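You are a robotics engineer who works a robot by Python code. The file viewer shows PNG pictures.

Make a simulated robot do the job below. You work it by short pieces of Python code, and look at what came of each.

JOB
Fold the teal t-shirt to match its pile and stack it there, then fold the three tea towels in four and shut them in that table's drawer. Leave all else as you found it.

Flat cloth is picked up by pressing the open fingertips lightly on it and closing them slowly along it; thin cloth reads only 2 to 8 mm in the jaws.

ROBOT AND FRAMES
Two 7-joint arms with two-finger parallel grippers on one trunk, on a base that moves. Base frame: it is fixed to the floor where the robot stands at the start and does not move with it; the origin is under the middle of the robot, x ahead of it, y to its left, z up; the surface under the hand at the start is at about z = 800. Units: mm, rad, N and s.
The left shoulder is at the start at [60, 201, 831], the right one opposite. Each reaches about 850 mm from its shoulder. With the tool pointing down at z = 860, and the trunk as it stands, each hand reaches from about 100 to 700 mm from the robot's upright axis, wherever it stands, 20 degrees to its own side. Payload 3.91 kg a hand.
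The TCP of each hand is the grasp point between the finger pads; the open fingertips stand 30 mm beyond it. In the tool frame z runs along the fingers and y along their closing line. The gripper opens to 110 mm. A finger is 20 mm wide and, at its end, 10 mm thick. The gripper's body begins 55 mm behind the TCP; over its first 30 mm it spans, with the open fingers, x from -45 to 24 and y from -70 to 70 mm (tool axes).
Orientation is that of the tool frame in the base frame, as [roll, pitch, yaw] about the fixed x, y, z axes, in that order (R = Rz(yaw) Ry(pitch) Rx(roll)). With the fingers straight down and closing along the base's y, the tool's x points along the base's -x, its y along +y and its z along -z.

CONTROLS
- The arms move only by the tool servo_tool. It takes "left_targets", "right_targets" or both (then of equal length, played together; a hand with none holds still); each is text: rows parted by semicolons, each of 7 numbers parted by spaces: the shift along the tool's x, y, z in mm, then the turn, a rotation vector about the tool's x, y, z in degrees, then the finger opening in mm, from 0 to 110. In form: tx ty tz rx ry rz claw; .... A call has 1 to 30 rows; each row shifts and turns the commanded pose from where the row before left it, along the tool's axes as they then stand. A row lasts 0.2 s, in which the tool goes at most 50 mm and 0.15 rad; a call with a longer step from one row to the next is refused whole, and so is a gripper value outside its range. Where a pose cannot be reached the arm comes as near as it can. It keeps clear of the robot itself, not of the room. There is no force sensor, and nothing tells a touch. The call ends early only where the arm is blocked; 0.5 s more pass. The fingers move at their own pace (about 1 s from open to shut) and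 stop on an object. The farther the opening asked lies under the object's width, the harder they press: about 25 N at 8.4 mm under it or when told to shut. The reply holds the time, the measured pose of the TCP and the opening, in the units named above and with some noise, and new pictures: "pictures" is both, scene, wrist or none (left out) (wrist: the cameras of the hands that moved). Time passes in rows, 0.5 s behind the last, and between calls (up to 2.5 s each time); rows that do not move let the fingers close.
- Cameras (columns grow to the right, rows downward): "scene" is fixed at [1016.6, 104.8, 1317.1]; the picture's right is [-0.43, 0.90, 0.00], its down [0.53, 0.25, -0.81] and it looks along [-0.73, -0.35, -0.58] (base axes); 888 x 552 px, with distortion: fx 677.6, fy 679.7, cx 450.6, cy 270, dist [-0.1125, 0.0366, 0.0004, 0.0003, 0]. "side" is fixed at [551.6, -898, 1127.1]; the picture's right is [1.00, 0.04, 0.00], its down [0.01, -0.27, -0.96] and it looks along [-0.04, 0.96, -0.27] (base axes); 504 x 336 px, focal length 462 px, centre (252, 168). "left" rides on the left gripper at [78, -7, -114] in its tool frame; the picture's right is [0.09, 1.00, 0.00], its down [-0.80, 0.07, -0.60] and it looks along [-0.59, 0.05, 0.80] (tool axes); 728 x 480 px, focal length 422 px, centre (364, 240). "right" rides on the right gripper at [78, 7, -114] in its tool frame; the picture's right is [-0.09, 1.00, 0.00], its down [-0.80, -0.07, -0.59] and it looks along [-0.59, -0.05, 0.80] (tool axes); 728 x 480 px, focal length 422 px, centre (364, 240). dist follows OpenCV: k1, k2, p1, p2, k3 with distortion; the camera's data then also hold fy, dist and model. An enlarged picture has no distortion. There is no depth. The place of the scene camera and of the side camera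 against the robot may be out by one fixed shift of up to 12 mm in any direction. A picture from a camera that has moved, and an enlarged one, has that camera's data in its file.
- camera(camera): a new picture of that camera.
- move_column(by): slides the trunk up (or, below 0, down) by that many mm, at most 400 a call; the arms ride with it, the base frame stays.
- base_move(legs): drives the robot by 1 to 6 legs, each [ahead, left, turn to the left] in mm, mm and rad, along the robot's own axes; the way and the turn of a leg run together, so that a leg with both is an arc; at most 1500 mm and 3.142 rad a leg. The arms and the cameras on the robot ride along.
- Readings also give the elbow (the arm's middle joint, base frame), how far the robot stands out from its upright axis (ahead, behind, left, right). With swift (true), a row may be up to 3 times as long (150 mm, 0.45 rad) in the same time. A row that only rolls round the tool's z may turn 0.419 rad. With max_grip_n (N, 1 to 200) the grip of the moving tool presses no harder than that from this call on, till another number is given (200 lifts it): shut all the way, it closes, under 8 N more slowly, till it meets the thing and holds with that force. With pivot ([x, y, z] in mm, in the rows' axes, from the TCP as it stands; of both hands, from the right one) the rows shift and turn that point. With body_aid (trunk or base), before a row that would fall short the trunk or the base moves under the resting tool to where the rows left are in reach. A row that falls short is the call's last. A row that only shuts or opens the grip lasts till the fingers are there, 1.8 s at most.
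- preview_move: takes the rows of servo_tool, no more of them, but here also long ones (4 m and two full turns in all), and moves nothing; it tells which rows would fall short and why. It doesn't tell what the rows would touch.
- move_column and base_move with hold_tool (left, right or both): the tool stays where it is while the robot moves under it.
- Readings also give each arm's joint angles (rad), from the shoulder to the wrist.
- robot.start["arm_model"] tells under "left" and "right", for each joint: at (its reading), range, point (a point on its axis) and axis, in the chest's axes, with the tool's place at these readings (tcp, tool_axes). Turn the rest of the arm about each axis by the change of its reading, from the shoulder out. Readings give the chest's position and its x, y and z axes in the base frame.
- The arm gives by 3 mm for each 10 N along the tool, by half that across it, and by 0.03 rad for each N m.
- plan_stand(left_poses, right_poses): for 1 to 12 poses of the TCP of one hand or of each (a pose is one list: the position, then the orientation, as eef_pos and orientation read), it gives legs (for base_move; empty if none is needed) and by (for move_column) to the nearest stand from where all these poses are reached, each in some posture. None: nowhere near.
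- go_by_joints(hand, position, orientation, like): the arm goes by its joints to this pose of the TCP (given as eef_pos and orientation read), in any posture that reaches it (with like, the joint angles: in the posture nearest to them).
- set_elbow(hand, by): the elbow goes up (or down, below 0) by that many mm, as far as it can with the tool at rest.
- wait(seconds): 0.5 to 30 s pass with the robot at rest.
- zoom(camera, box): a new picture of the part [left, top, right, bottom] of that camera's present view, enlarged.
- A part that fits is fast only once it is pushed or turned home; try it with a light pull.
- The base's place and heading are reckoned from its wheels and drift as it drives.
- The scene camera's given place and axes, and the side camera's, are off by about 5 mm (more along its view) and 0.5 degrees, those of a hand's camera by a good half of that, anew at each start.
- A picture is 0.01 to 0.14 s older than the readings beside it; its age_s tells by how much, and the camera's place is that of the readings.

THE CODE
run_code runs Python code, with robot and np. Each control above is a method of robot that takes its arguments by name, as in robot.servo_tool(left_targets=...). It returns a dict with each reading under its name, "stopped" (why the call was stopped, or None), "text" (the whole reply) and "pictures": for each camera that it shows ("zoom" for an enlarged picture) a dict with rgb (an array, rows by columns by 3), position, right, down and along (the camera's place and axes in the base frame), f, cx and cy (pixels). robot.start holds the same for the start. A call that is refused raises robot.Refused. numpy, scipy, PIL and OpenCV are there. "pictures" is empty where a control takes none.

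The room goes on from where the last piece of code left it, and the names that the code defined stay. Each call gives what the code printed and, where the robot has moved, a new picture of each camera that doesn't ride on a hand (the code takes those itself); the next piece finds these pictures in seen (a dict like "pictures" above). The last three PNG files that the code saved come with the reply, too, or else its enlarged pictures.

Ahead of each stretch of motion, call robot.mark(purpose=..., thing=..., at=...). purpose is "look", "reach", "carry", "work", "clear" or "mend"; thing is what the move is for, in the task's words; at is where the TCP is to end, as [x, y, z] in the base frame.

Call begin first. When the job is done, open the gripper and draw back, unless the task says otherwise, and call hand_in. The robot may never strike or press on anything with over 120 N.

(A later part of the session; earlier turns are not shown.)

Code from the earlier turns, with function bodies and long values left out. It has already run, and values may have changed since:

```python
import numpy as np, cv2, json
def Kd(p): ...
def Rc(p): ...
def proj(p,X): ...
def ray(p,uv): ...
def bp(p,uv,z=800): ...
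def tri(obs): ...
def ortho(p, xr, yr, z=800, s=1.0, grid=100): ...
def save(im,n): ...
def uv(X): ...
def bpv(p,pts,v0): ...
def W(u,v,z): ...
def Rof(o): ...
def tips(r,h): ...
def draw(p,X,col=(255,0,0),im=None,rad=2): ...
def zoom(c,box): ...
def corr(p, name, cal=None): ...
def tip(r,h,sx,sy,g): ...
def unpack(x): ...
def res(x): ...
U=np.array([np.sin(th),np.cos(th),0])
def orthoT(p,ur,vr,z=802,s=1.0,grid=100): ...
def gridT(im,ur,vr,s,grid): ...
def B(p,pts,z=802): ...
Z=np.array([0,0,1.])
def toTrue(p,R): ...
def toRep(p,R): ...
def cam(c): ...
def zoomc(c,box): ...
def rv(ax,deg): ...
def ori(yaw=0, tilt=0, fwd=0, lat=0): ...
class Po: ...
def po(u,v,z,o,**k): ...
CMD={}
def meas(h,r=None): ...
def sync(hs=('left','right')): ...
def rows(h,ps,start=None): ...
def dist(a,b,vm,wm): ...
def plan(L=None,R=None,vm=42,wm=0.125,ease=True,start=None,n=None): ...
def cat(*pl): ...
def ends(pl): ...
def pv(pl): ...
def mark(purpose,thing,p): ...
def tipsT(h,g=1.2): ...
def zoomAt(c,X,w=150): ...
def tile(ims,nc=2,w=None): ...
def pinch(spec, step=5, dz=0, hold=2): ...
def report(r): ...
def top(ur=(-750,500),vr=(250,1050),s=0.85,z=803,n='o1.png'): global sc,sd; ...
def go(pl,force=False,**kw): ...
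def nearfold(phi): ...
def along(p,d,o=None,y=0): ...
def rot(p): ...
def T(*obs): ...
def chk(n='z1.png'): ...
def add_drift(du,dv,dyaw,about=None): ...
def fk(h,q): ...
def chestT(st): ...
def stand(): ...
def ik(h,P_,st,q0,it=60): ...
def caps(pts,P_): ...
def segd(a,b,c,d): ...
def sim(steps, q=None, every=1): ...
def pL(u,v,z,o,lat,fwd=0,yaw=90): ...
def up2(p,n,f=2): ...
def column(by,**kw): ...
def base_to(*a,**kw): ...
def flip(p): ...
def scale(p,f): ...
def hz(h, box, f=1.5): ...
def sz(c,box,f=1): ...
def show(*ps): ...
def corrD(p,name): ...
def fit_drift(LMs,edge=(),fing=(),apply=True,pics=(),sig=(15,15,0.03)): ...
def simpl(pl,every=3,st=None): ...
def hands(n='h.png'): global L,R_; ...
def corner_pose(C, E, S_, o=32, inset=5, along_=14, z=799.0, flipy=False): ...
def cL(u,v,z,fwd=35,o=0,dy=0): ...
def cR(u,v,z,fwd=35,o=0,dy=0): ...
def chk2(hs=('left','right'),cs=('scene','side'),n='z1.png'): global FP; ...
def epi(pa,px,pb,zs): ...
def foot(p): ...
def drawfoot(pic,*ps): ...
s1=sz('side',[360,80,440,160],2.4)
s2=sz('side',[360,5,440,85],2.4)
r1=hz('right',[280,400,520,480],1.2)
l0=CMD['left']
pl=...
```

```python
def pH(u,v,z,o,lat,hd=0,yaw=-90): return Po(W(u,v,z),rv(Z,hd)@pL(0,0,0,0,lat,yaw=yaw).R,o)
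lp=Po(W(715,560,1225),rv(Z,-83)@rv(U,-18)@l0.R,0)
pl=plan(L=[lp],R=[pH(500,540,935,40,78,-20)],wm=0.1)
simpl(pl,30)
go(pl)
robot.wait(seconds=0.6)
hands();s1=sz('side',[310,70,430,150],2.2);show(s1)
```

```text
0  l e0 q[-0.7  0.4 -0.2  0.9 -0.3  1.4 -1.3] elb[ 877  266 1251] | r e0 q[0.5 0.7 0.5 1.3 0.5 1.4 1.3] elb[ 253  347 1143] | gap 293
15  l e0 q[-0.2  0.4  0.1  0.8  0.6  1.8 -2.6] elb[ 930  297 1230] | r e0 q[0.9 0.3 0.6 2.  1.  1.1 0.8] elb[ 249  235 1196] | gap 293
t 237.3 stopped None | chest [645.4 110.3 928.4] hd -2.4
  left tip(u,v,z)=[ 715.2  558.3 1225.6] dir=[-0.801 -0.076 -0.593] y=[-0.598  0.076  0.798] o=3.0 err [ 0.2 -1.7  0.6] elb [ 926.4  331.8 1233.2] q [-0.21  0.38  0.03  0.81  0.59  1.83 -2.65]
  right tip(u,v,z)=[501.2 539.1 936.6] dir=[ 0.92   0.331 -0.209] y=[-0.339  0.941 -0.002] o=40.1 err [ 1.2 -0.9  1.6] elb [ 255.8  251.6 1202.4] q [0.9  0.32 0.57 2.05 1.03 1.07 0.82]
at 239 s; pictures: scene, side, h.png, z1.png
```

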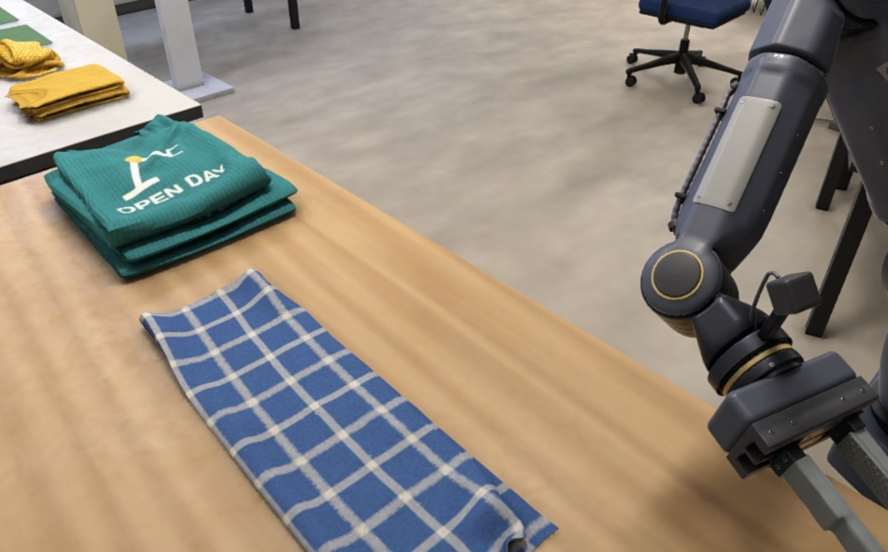

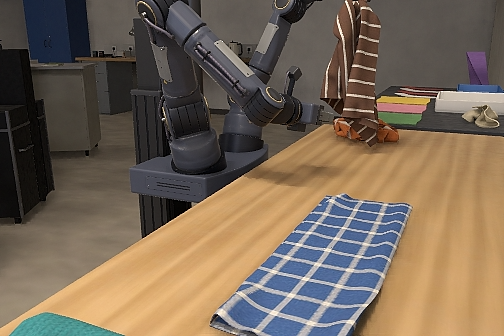

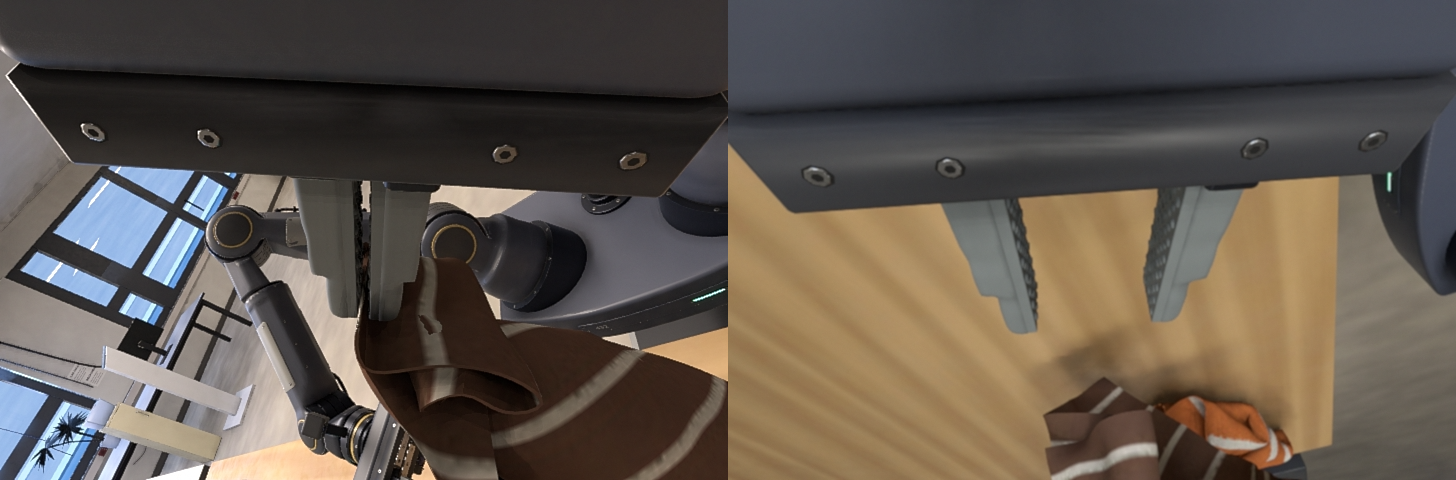

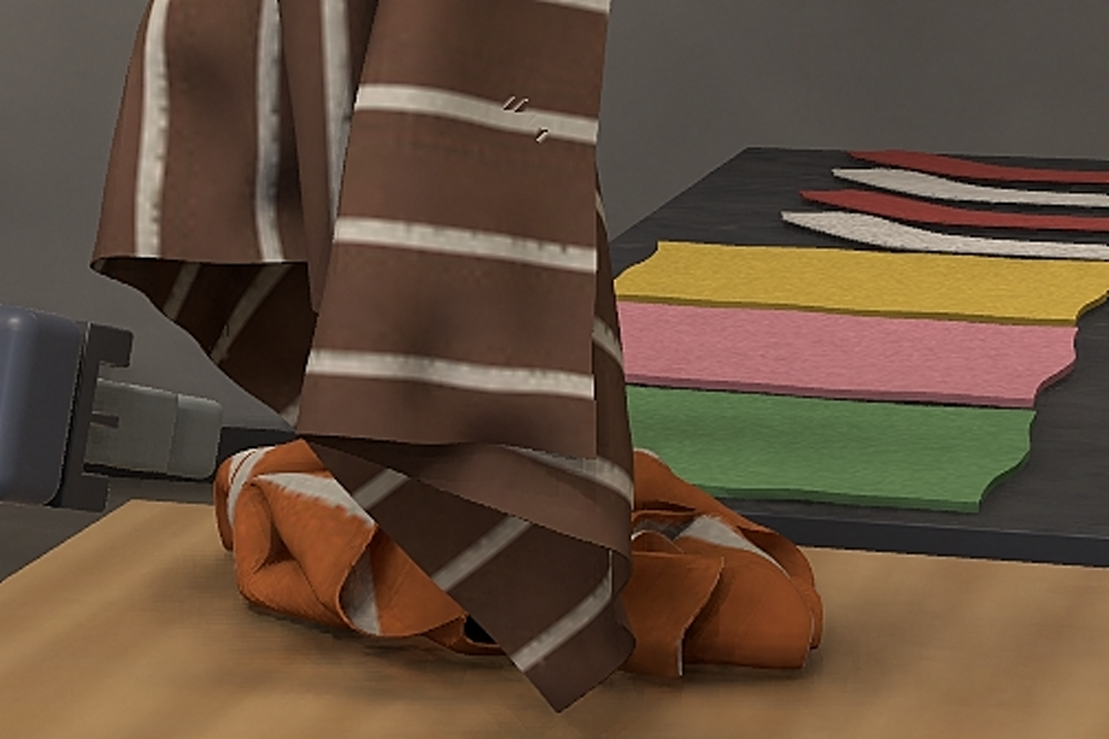

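```python
r1=hz('right',[290,360,470,480],1.3);s2=sz('side',[300,0,420,80],2.0)
show(r1,s2)
```

```text
at 240 s; pictures: z1.png, z2.png
```

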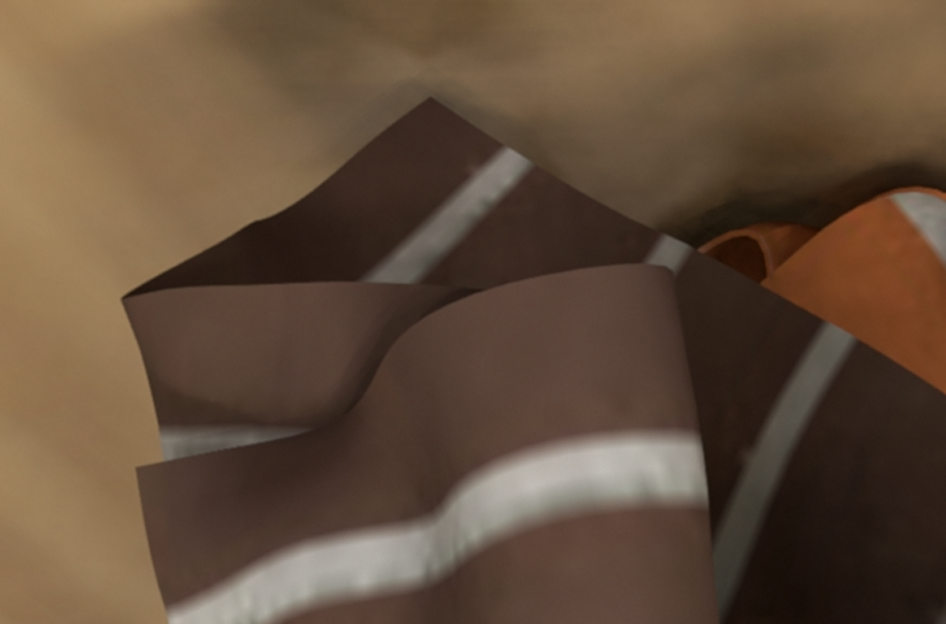

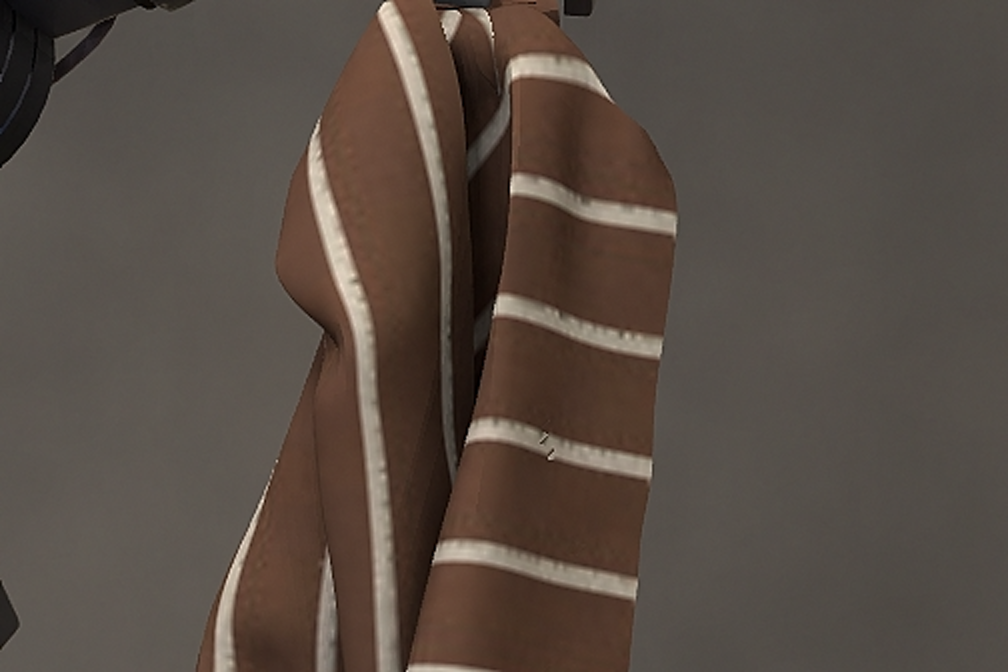

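```python
print('D',T((r1,(136,467)),(s1,(596,458))))
print('fold',T((r1,(672,266)),(s1,(297,433))))
print('pleat',T((r1,(122,298)),(s1,(632,560))))
print('E',T((r1,(431,97)),(s1,(561,712))))
print('stripe at D edge',T((r1,(168,612)),(s1,(594,398))))
d=ray(r1,[(345,418),(400,340),(240,448)]);o=r1['position']
for k in range(3): print(uv(o+d[k]*((925-o[2])/d[k][2])))
```

```text
D (array([664.3, 641.3, 906.1]), np.float64(12.5))
fold (array([634. , 556.3, 913.1]), np.float64(15.8))
pleat (array([680.5, 651.6, 872.6]), np.float64(11.9))
E (array([757.4, 621.3, 805.9]), np.float64(7.7))
stripe at D edge (array([669.4, 638.9, 923.6]), np.float64(11.9))
[[621.7 594.2 925. ]]
[[607.  581.7 925. ]]
[[622.4 607.7 925. ]]
at 240 s; pictures: none, as the robot has not moved
```

```python
s1=sz('side',[310,70,430,150],2.2);r1=hz('right',[290,360,470,480],1.3)
show(s1,r1)
```

```text
at 240 s; pictures: z1.png, z2.png
```

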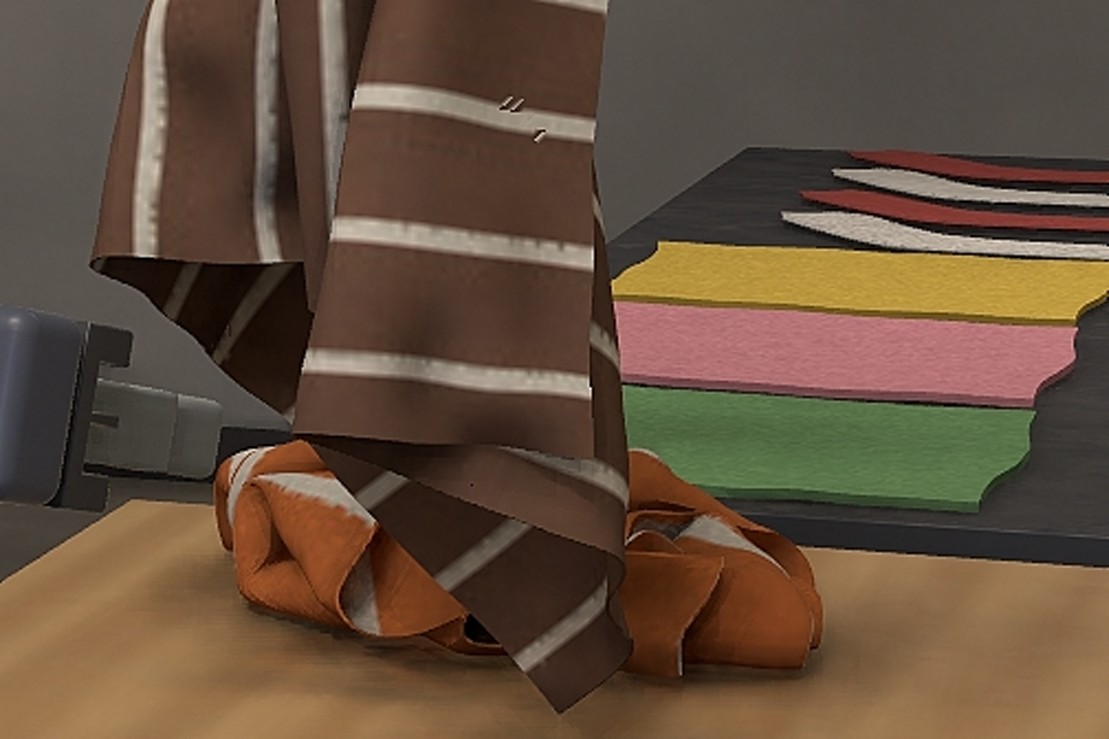

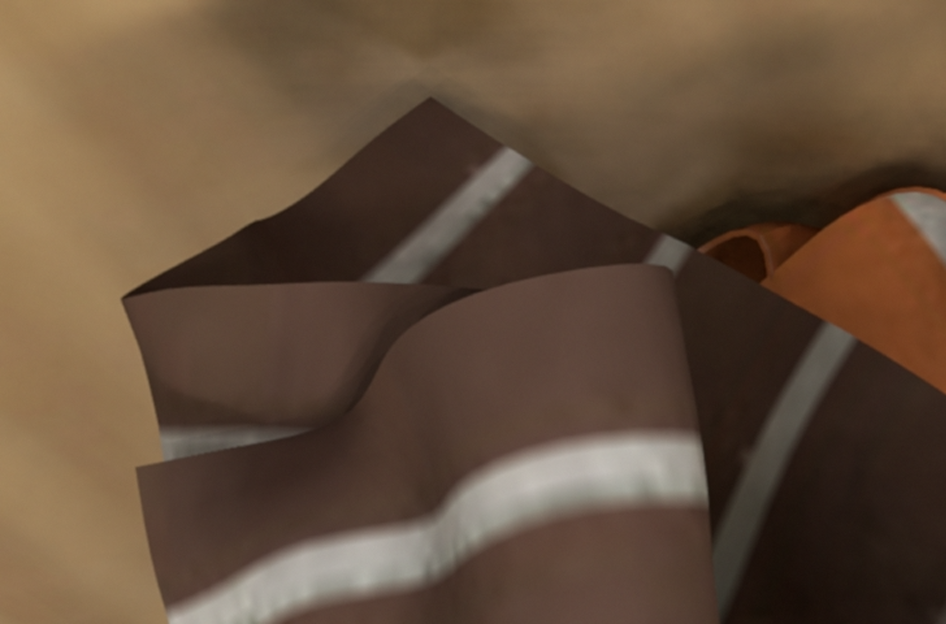

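```python
l1=CMD['left']
Lw=[Po(W(700,640,1235),rv(Z,0)@rv(U,-8)@l0.R,0), po(640,730,1235,0,yaw=-35,fwd=55), po(610,750,1235,0,yaw=15,fwd=58)]
Rw=[pH(490,520,935,36,76,-40),pH(540,510,935,32,74,-60),pH(620,560,940,28,72,-70)]
pl=plan(L=Lw,R=Rw,wm=0.14)
print(len(pl['left']));q=simpl(pl,4);print(pv(pl)['text'])
print(np.round(uv(Lw[-1].R.T),2),np.round(uv(Rw[-1].R.T),2))
sim([(stand(),Lw[-1],pH(660,700,925,28,72,-70))],q=q)
```

```text
25
0  l e0 q[-0.2  0.4  0.   0.8  0.6  1.8 -2.6] elb[ 930  285 1235] | r e0 q[0.9 0.3 0.6 2.1 1.  1.1 0.8] elb[ 253  233 1200] | gap 293
4  l e0 q[-0.4  0.2 -0.1  1.   0.3  1.4 -2.1] elb[ 935  228 1249] | r e0 q[1.  0.2 0.6 2.2 1.2 1.  0.7] elb[ 272  210 1216] | gap 293
8  l e0 q[-0.7  0.2 -0.1  1.  -0.2  1.2 -1.4] elb[ 914  228 1254] | r e0 q[1.  0.1 0.6 2.3 1.3 1.  0.6] elb[ 295  190 1231] | gap 293
12  l e0 q[-0.8  0.4 -0.2  0.9 -0.5  1.2 -0.8] elb[ 866  254 1255] | r e0 q[1.  0.  0.6 2.4 1.6 0.9 0.5] elb[ 325  169 1245] | gap 293
16  l e0 q[-0.9  0.6 -0.4  0.8 -0.5  1.2 -0.2] elb[ 803  290 1241] | r e0 q[ 0.9 -0.1  0.8  2.6  2.2  0.7  0.2] elb[ 349  148 1252] | gap 286
20  l e0 q[-0.9  0.7 -0.4  0.6 -0.5  1.2  0.3] elb[ 769  307 1227] | r e0 q[ 1.5 -0.3  1.7  2.6  2.9  0.7  0.1] elb[ 419  158 1265] | gap 214
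24  l e0 q[-0.9  0.8 -0.5  0.6 -0.5  1.1  0.8] elb[ 753  310 1221] | r e0 q[ 1.4 -0.8  1.8  2.4  2.9  0.7  0.6] elb[ 584  134 1234] | gap 108
preview(25): right hand would fall short: row 25 (row 25: the arm would meet the robot's body; short by 8.0 mm and 0.017 rad; another posture of the arm reaches the last pose; with body_aid the robot looks for a place from which the rows are in reach)
right hand would fall short: row 25 (row 25: the arm would meet the robot's body; short by 8.0 mm and 0.017 rad; another posture of the arm reaches the last pose; with body_aid the robot looks for a place from which the rows are in reach)
[[-0.3 -0.5 -0.8]
 [ 1.  -0.1 -0.2]
 [-0.   0.8 -0.5]] [[ 0.1  0.3  1. ]
 [-0.9  0.3  0. ]
 [ 0.3  0.9 -0.3]]
0  l e0 q[-0.9  0.8 -0.5  0.6 -0.5  1.1  0.8] elb[ 753  310 1221] | r e0 q[ 1.9 -1.   2.   2.   2.8  0.6  0.7] elb[ 624  256 1200] | gap 31
at 240 s; pictures: scene, side
```

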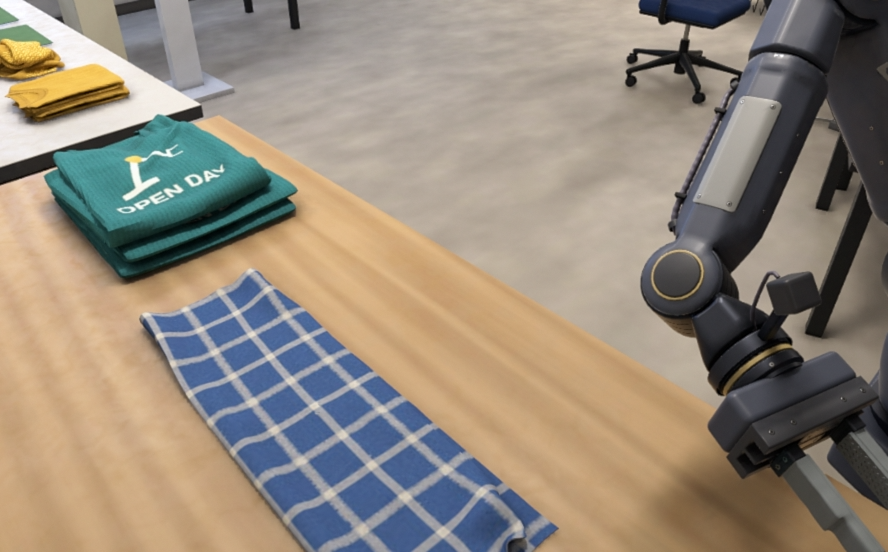

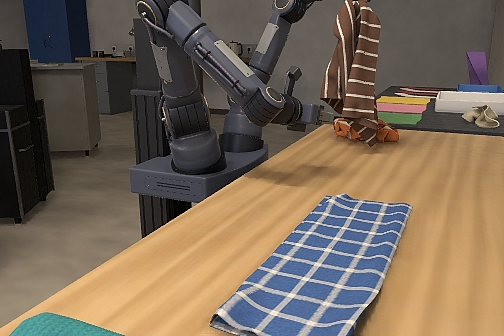

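```python
Lw=[Po(W(700,640,1235),rv(U,-8)@l0.R,0), po(690,720,1235,0,yaw=-25,tilt=40,fwd=18), po(710,750,1235,0,yaw=48,tilt=55,fwd=5)]
Rw=[pH(490,545,935,36,78,-24),pH(500,550,935,32,78,-28),pH(560,575,940,28,78,-32)]
pl=plan(L=Lw,R=Rw,wm=0.14)
print(len(pl['left']));q=simpl(pl,4);print(pv(pl)['text'])
print(np.round(uv(Lw[-1].R.T),2),np.round(uv(Rw[-1].R.T),2))
sim([(stand(),Lw[-1],pH(700,665,925,28,78,-32))],q=q)
```

```text
30
0  l e0 q[-0.2  0.4  0.   0.8  0.6  1.8 -2.6] elb[ 929  287 1234] | r e0 q[0.9 0.3 0.6 2.  1.  1.1 0.8] elb[ 251  236 1198] | gap 293
4  l e0 q[-0.4  0.2 -0.1  1.   0.3  1.4 -2.2] elb[ 933  234 1249] | r e0 q[0.9 0.3 0.6 2.1 1.  1.1 0.8] elb[ 252  233 1199] | gap 293
8  l e0 q[-0.7  0.2 -0.1  1.  -0.2  1.2 -1.5] elb[ 913  229 1254] | r e0 q[0.9 0.3 0.6 2.1 1.1 1.1 0.8] elb[ 254  230 1201] | gap 293
12  l e0 q[-0.8  0.3 -0.2  0.9 -0.4  1.3 -0.9] elb[ 878  250 1255] | r e0 q[0.9 0.3 0.6 2.1 1.1 1.  0.8] elb[ 256  228 1203] | gap 293
16  l e0 q[-0.8  0.4 -0.3  0.9 -0.3  1.1 -0.5] elb[ 870  262 1252] | r e0 q[0.9 0.3 0.6 2.1 1.1 1.  0.8] elb[ 258  226 1205] | gap 293
20  l e0 q[-0.9  0.4 -0.4  1.  -0.4  0.9  0.1] elb[ 850  262 1253] | r e0 q[0.9 0.3 0.6 2.1 1.2 1.  0.7] elb[ 260  226 1206] | gap 293
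24  l e0 q[-1.   0.7 -0.7  0.8 -0.6  1.2  0.7] elb[ 766  285 1236] | r e0 q[0.9 0.3 0.6 2.2 1.3 0.9 0.7] elb[ 260  232 1205] | gap 261
28  l e12 q[-0.8  1.1 -0.8  0.  -0.6  1.7  0.9] elb[ 707  384 1149] | r e0 q[0.8 0.3 0.7 2.2 1.4 0.7 0.6] elb[ 259  247 1200] | gap 198
29  l e17 q[-0.8  1.1 -0.8  0.  -0.6  1.7  1. ] elb[ 706  385 1147] | r e0 q[0.8 0.3 0.7 2.2 1.5 0.7 0.6] elb[ 259  249 1199] | gap 192
preview(30): left hand would fall short: row 29 (row 29: joint 4 at its end (1 is at the shoulder); short by 4.0 mm and 0.105 rad; the last pose is in reach with the trunk moved by 150.0 mm; with body_aid the robot looks for a place from which the rows are in reach)
left hand would fall short: row 29 (row 29: joint 4 at its end (1 is at the shoulder); short by 4.0 mm and 0.105 rad; the last pose is in reach with the trunk moved by 150.0 mm; with body_aid the robot looks for a place from which the rows are in reach)
[[-0.4 -0.3 -0.8]
 [ 0.7 -0.7 -0.1]
 [ 0.6  0.6 -0.5]] [[ 0.2  0.1  1. ]
 [-0.5  0.8  0. ]
 [ 0.8  0.5 -0.2]]
0  l e17 q[-0.8  1.1 -0.8  0.  -0.6  1.7  1. ] elb[ 706  385 1147] | r e0 q[0.3 0.8 0.7 1.9 2.  0.3 0.2] elb[ 285  387 1131] | gap 150
at 240 s; pictures: scene, side
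```

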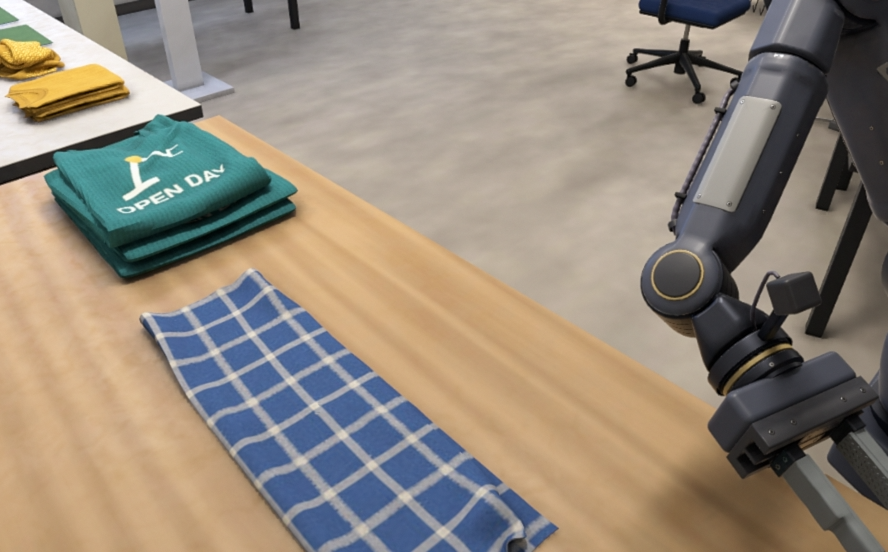

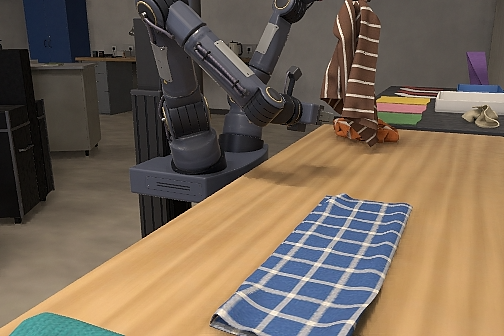

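```python
Lw=[Po(W(700,640,1235),rv(U,-8)@l0.R,0), po(695,700,1235,0,yaw=-25,tilt=40,fwd=18), po(722,715,1232,0,yaw=46,tilt=55,fwd=7)]
Rw=[pH(505,542,936,36,78,-23),pH(515,546,937,32,78,-27),pH(545,555,940,28,78,-30)]
pl=plan(L=Lw,R=Rw,wm=0.14);print(len(pl['left']))
r=go(pl)
if r: robot.wait(seconds=0.6)
hands()
```

```text
29
t 246.5 stopped None | chest [644.7 110.4 928.2] hd -2.4
  left tip(u,v,z)=[ 722.   712.9 1233.4] dir=[ 0.592  0.634 -0.497] y=[ 0.691 -0.717 -0.09 ] o=3.0 err [ 0.  -2.1  1.4] elb [ 713.4  353.5 1199.2] q [-0.96  0.9  -0.78  0.46 -0.67  1.57  1.08]
  right tip(u,v,z)=[546.1 554.2 940.8] dir=[ 0.846  0.492 -0.206] y=[-0.503  0.864 -0.005] o=27.8 err [ 1.1 -0.8  0.8] elb [ 264.   246.7 1207. ] q [0.86 0.29 0.69 2.21 1.37 0.8  0.67]
at 247 s; pictures: scene, side, h.png
```

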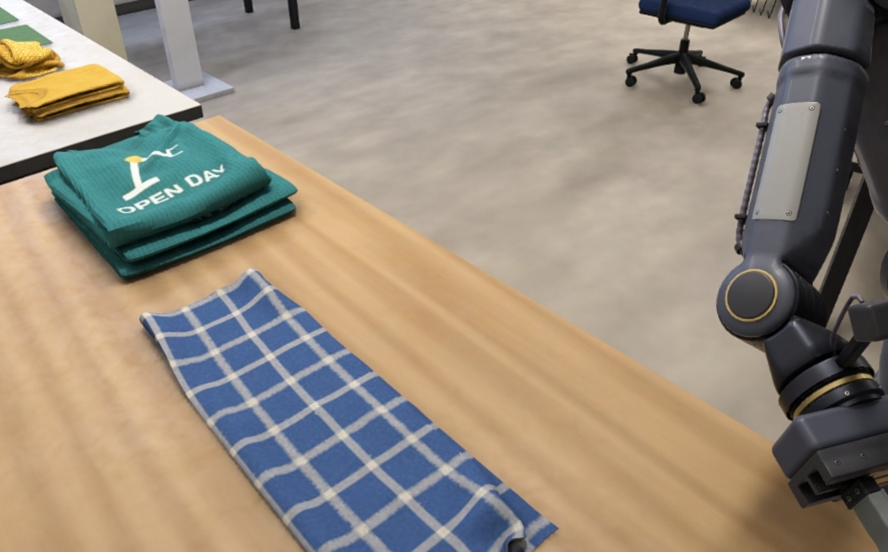

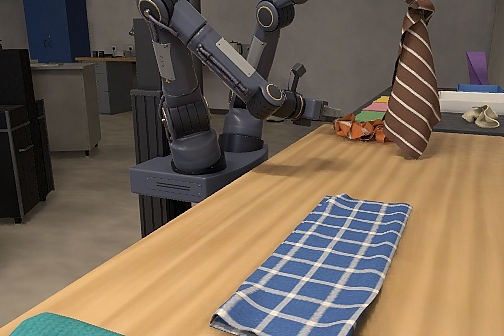

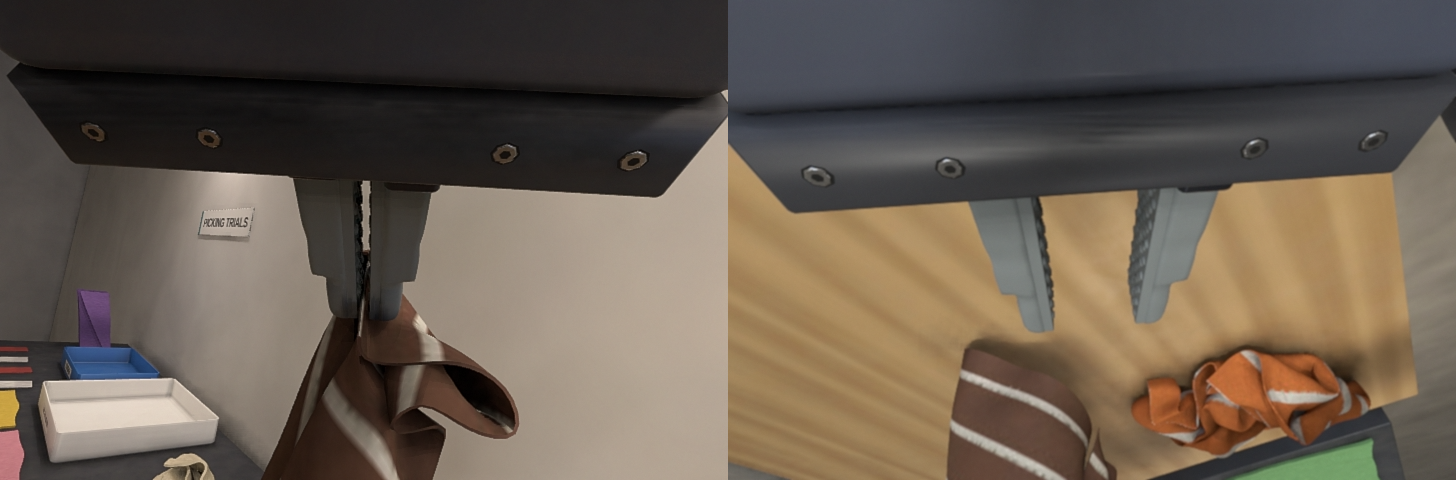

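```python
s1=sz('side',[350,85,470,165],2.2);r1=hz('right',[210,330,435,480],1.5)
show(s1,r1)
```

```text
at 248 s; pictures: z1.png, z2.png
```

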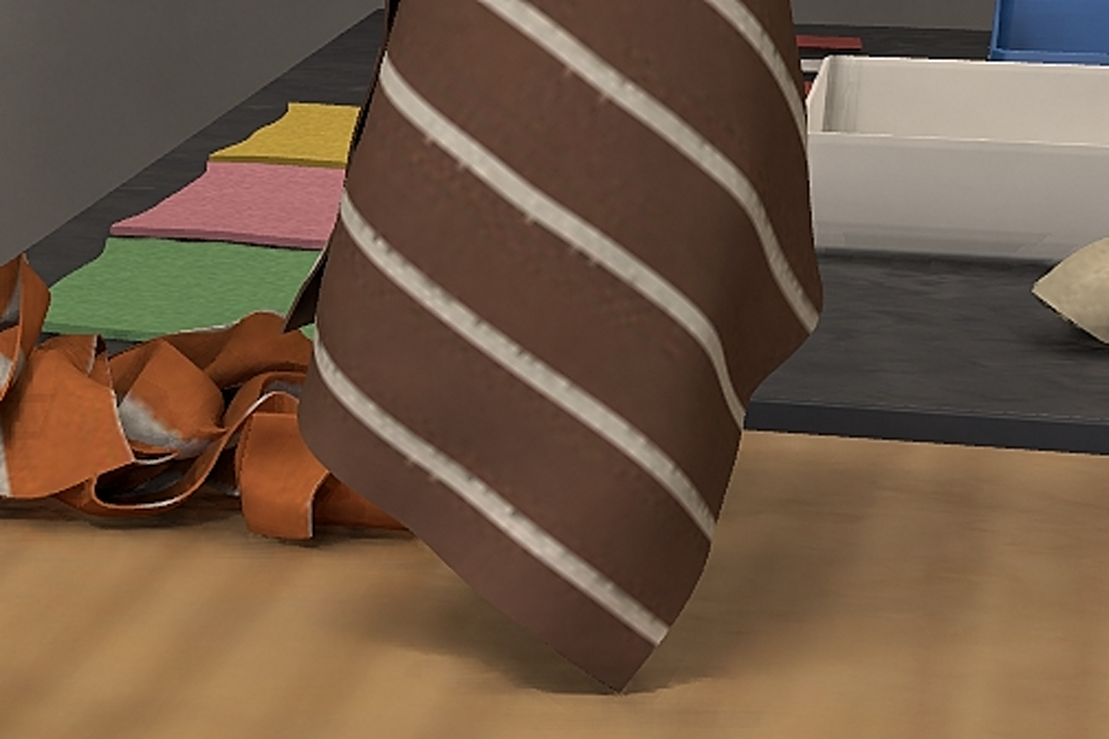

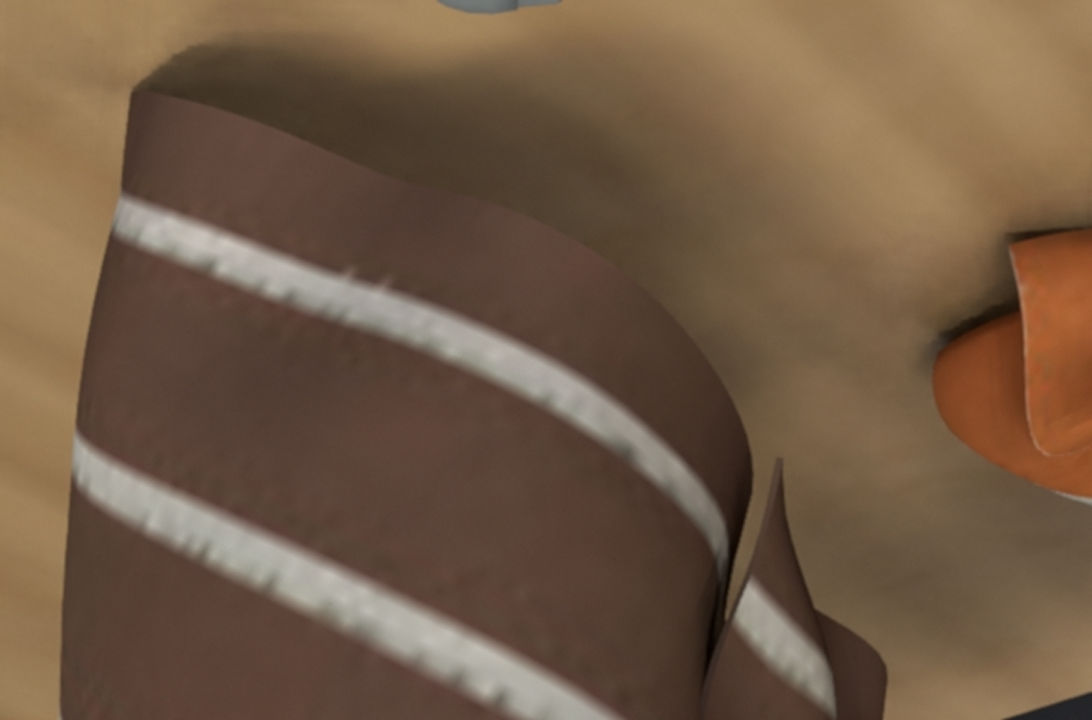

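```python
print('D',T((r1,(780,458)),(s1,(285,332))))
print('E',T((r1,(133,90)),(s1,(620,692))))
print('stripe at long edge',T((r1,(744,597)),(s1,(322,258))))
print('body silhouette',T((r1,(726,545)),(s1,(316,352))))
def atz(p,px,z): return np.round(B(p,[px],z)[0],1)
for z in (905,915,925): print(z,atz(r1,(815,610),z),atz(r1,(885,665),z),atz(r1,(835,705),z+18))
s2=sz('side',[370,95,406,135],2.2);show(s2)
```

```text
D (array([716.9, 651.5, 894.4]), np.float64(11.1))
E (array([671.2, 762.8, 800.8]), np.float64(5.8))
stripe at long edge (array([716. , 660.3, 916.2]), np.float64(28.3))
body silhouette (array([722.7, 663.8, 894.6]), np.float64(38.8))
905 [745.  662.2 905. ] [774.3 664.6 905. ] [737.7 656.6 923. ]
915 [722.1 650.3 915. ] [749.3 652.7 915. ] [712.  643.5 933. ]
925 [699.3 638.5 925. ] [724.3 640.7 925. ] [686.3 630.4 943. ]
at 248 s; pictures: z1.png
```

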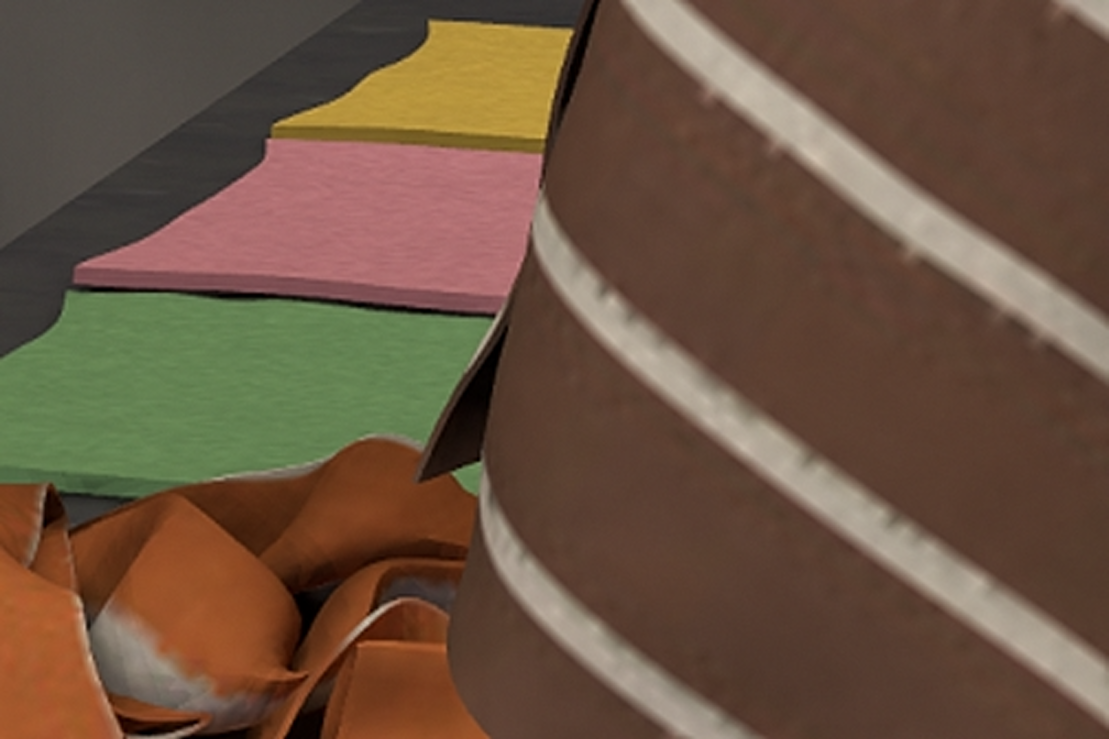

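```python
l2=CMD['left']
lp=Po(W(735,690,1272),rv(Z,-88)@l2.R,0)
pl=plan(L=[lp],R=[pH(570,580,905,30,74,-25)],wm=0.12);print(len(pl['left']));simpl(pl,30)
r=go(pl)
if r: robot.wait(seconds=0.6)
```

```text
14
0  l e0 q[-1.   0.8 -0.8  0.6 -0.7  1.5  1.1] elb[ 723  308 1211] | r e0 q[0.9 0.3 0.7 2.2 1.4 0.8 0.7] elb[ 260  234 1204] | gap 213
13  l e0 q[-0.4  0.3 -0.2  0.8  0.3  1.2 -0.5] elb[ 910  271 1244] | r e0 q[0.7 0.5 0.7 2.1 1.2 0.7 0.7] elb[ 244  284 1175] | gap 293
t 251.2 stopped None | chest [645.4 110.5 928.2] hd -2.4
  left tip(u,v,z)=[ 733.9  688.8 1273.6] dir=[-0.611  0.615 -0.498] y=[ 0.74   0.667 -0.085] o=3.0 err [-1.1 -1.2  1.6] elb [ 909.3  309.1 1246.1] q [-0.44  0.33 -0.2   0.83  0.3   1.19 -0.53]
  right tip(u,v,z)=[570.7 580.  905.1] dir=[ 0.873  0.405 -0.273] y=[-0.422  0.907 -0.002] o=29.1 err [0.7 0.  0.1] elb [ 242.5  300.8 1178.1] q [0.71 0.47 0.65 2.09 1.21 0.68 0.74]
at 252 s; pictures: scene, side
```

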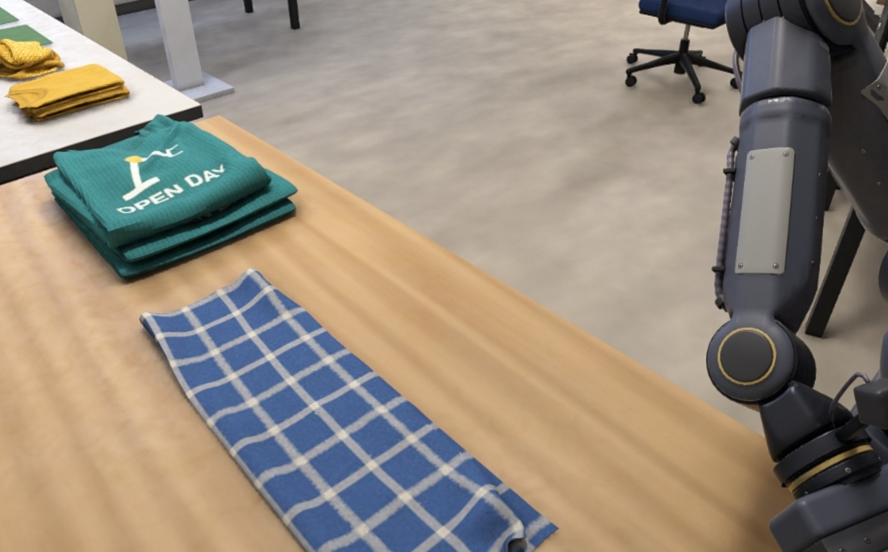

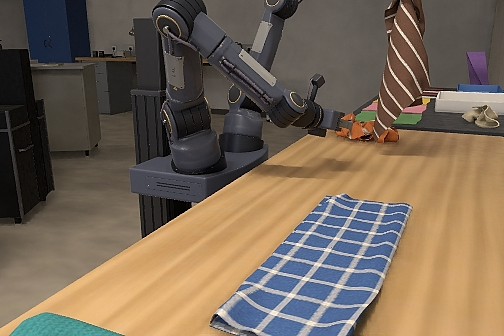

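```python
hands();s1=sz('side',[340,85,460,165],2.2);show(s1)
```

```text
at 254 s; pictures: h.png, z1.png
```

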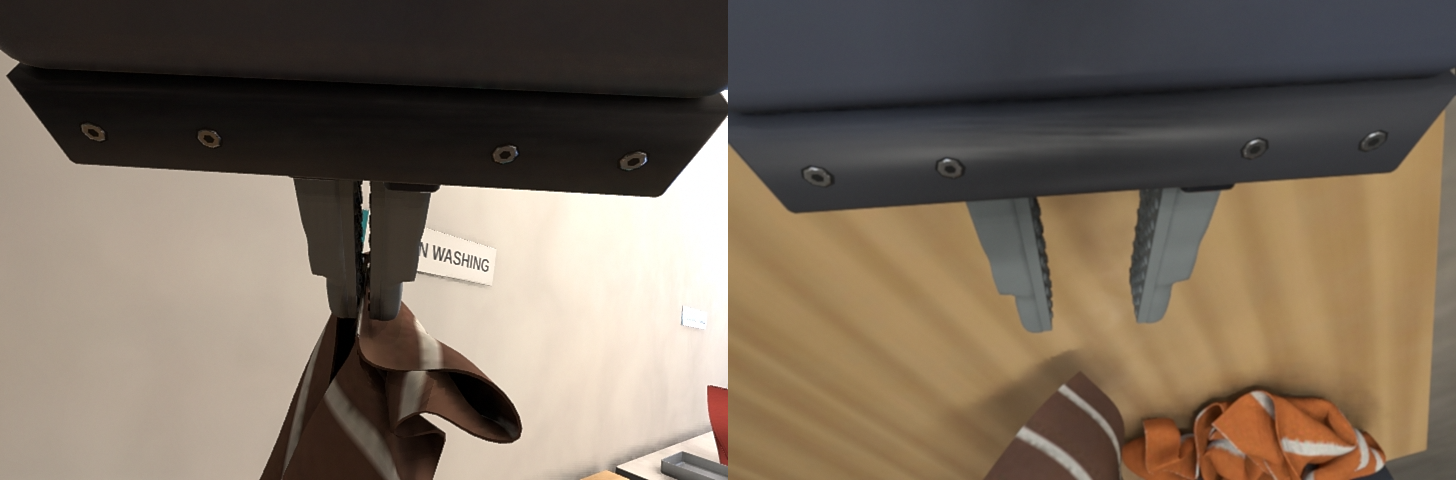

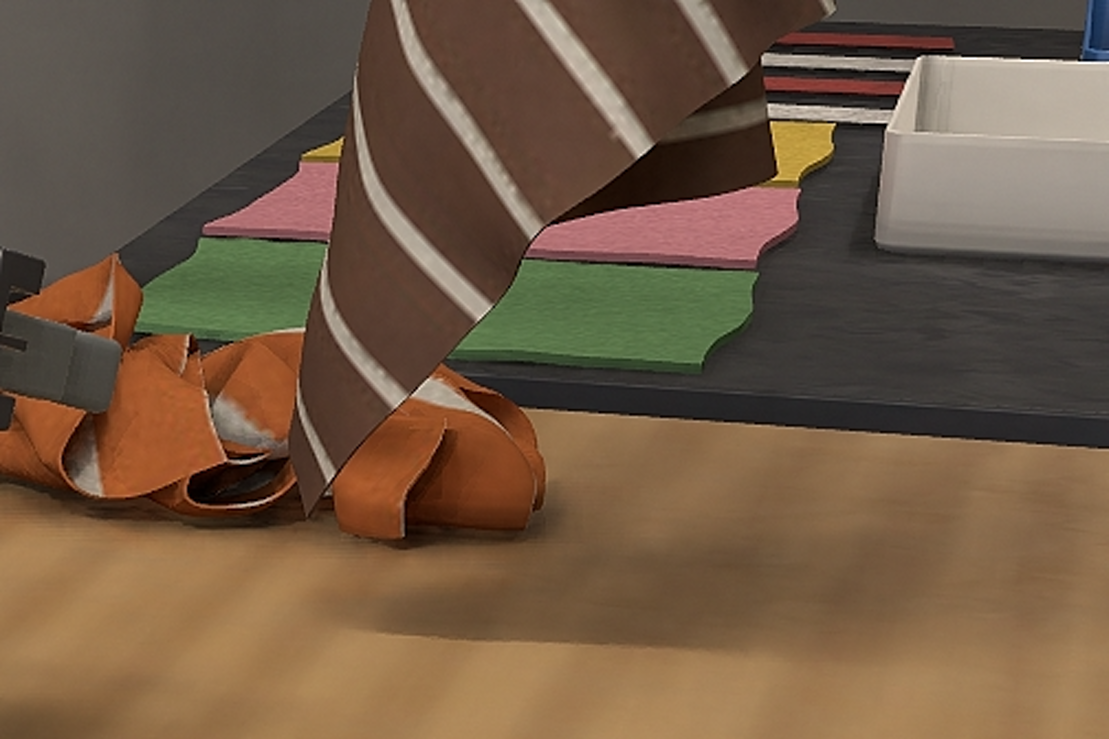

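```python
s1=sz('side',[340,85,460,165],2.2);r1=hz('right',[250,360,430,480],1.5);show(s1,r1)
```

```text
at 254 s; pictures: z1.png, z2.png
```

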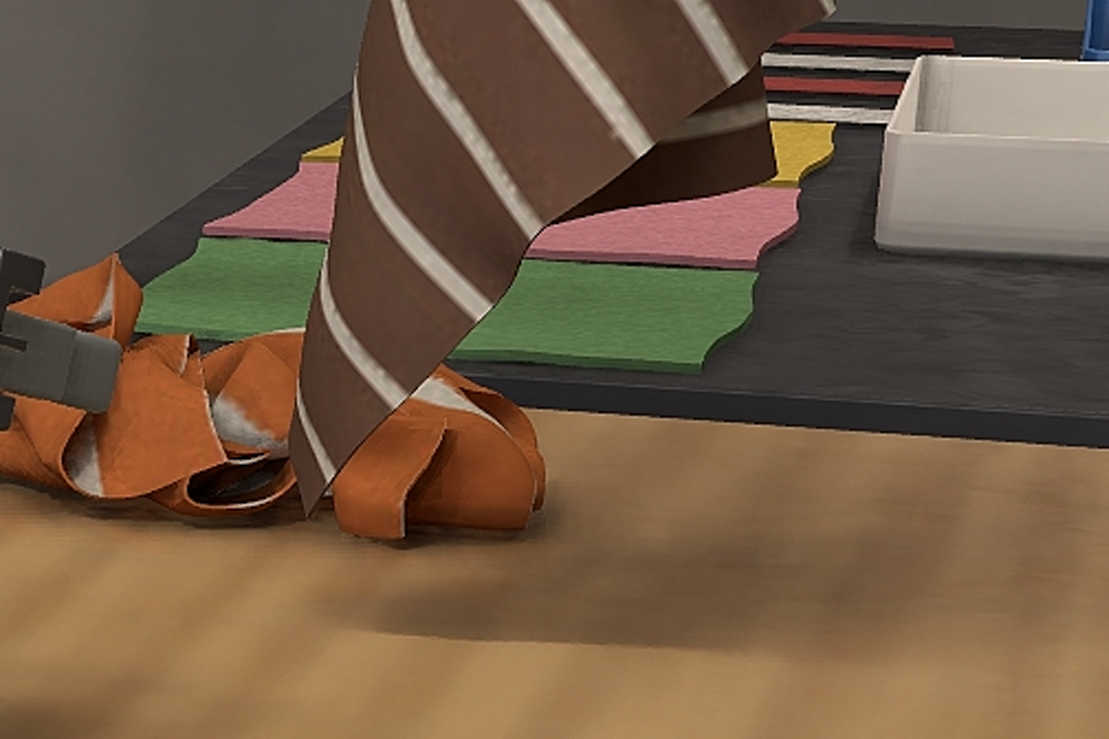

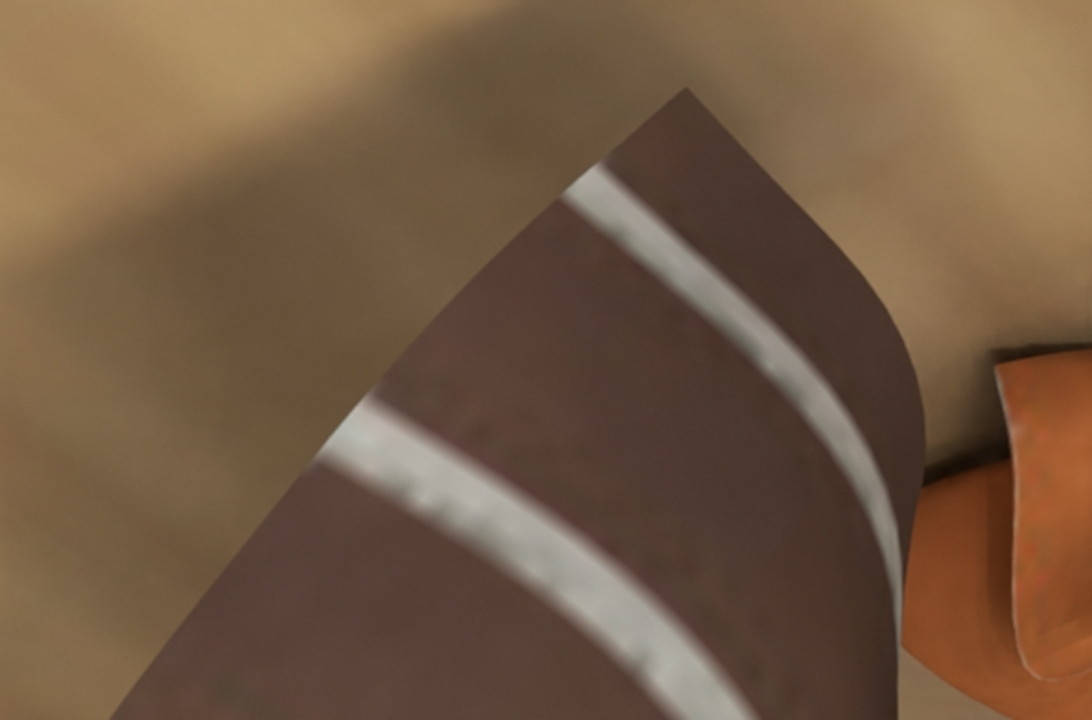

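```python
E=T((r1,(687,88)),(s1,(307,518)));S1=T((r1,(580,177)),(s1,(331,476)));S2=T((r1,(343,427)),(s1,(400,402)))
print(E,S1,S2)
for px in [(297,400),(290,445),(303,350),(322,290)]:
    d=ray(s1,[px])[0];o=s1['position'];X=np.array([o+d*(uu-o@U)/(d@U) for uu in (680,700,720,740,760)])
    print(px,np.round(uv(X)[2]),np.round(proj(r1,X)).tolist())
```

```text
(array([692. , 637.8, 839.7]), np.float64(7.4)) (array([678.8, 645.9, 856. ]), np.float64(10.5)) (array([665.6, 667. , 883.2]), np.float64(7.9))
(297, 400) [720. 629. 872.] [[691.0, 365.0], [796.0, 406.0], [891.0, 443.0], [977.0, 477.0], [1055.0, 508.0]]
(290, 445) [720. 627. 858.] [[690.0, 235.0], [790.0, 279.0], [882.0, 319.0], [965.0, 355.0], [1040.0, 388.0]]
(303, 350) [720. 629. 888.] [[698.0, 520.0], [807.0, 558.0], [906.0, 591.0], [995.0, 621.0], [1076.0, 649.0]]
(322, 290) [720. 634. 908.] [[672.0, 740.0], [789.0, 771.0], [894.0, 798.0], [989.0, 822.0], [1074.0, 844.0]]
at 254 s; pictures: none, as the robot has not moved
```

```python
g=pH(701,636,855,44,76,18)
pl=plan(R=[pH(600,650,890,44,75,5),along(g,-50),g],vm=36);simpl(pl,4)
mark('reach','brown tea towel',g)
go(pl)
hands();show(sz('side',[340,85,460,165],1.8))
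```

```text
0  l e0 q[-0.4  0.3 -0.2  0.8  0.3  1.2 -0.5] elb[ 911  272 1244] | r e0 q[0.7 0.5 0.6 2.  1.1 0.7 0.8] elb[ 244  300 1167] | gap 293
4  l e0 q[-0.4  0.3 -0.2  0.8  0.3  1.2 -0.5] elb[ 911  272 1244] | r e0 q[0.4 0.9 0.5 1.3 0.6 1.2 1.2] elb[ 276  411 1093] | gap 293
8  l e0 q[-0.4  0.3 -0.2  0.8  0.3  1.2 -0.5] elb[ 911  272 1244] | r e0 q[0.2 1.1 0.5 1.2 0.5 1.3 1.2] elb[ 338  466 1048] | gap 293
t 257.0 stopped None | chest [645.8 111.  928.2] hd -2.4
  left tip(u,v,z)=[ 735.1  688.8 1272.9] dir=[-0.61   0.615 -0.5  ] y=[ 0.741  0.666 -0.085] o=3.0 err [ 0.1 -1.2  0.9] elb [ 910.6  307.8 1246.1] q [-0.45  0.32 -0.2   0.84  0.3   1.19 -0.53]
  right tip(u,v,z)=[701.4 634.5 854.6] dir=[ 0.922 -0.304 -0.238] y=[ 0.313  0.95  -0.002] o=44.2 err [ 0.4 -1.5 -0.4] elb [ 334.7  487.7 1053. ] q [0.18 1.11 0.46 1.2  0.57 1.26 1.16]
at 257 s; pictures: scene, side, h.png, z1.png
```

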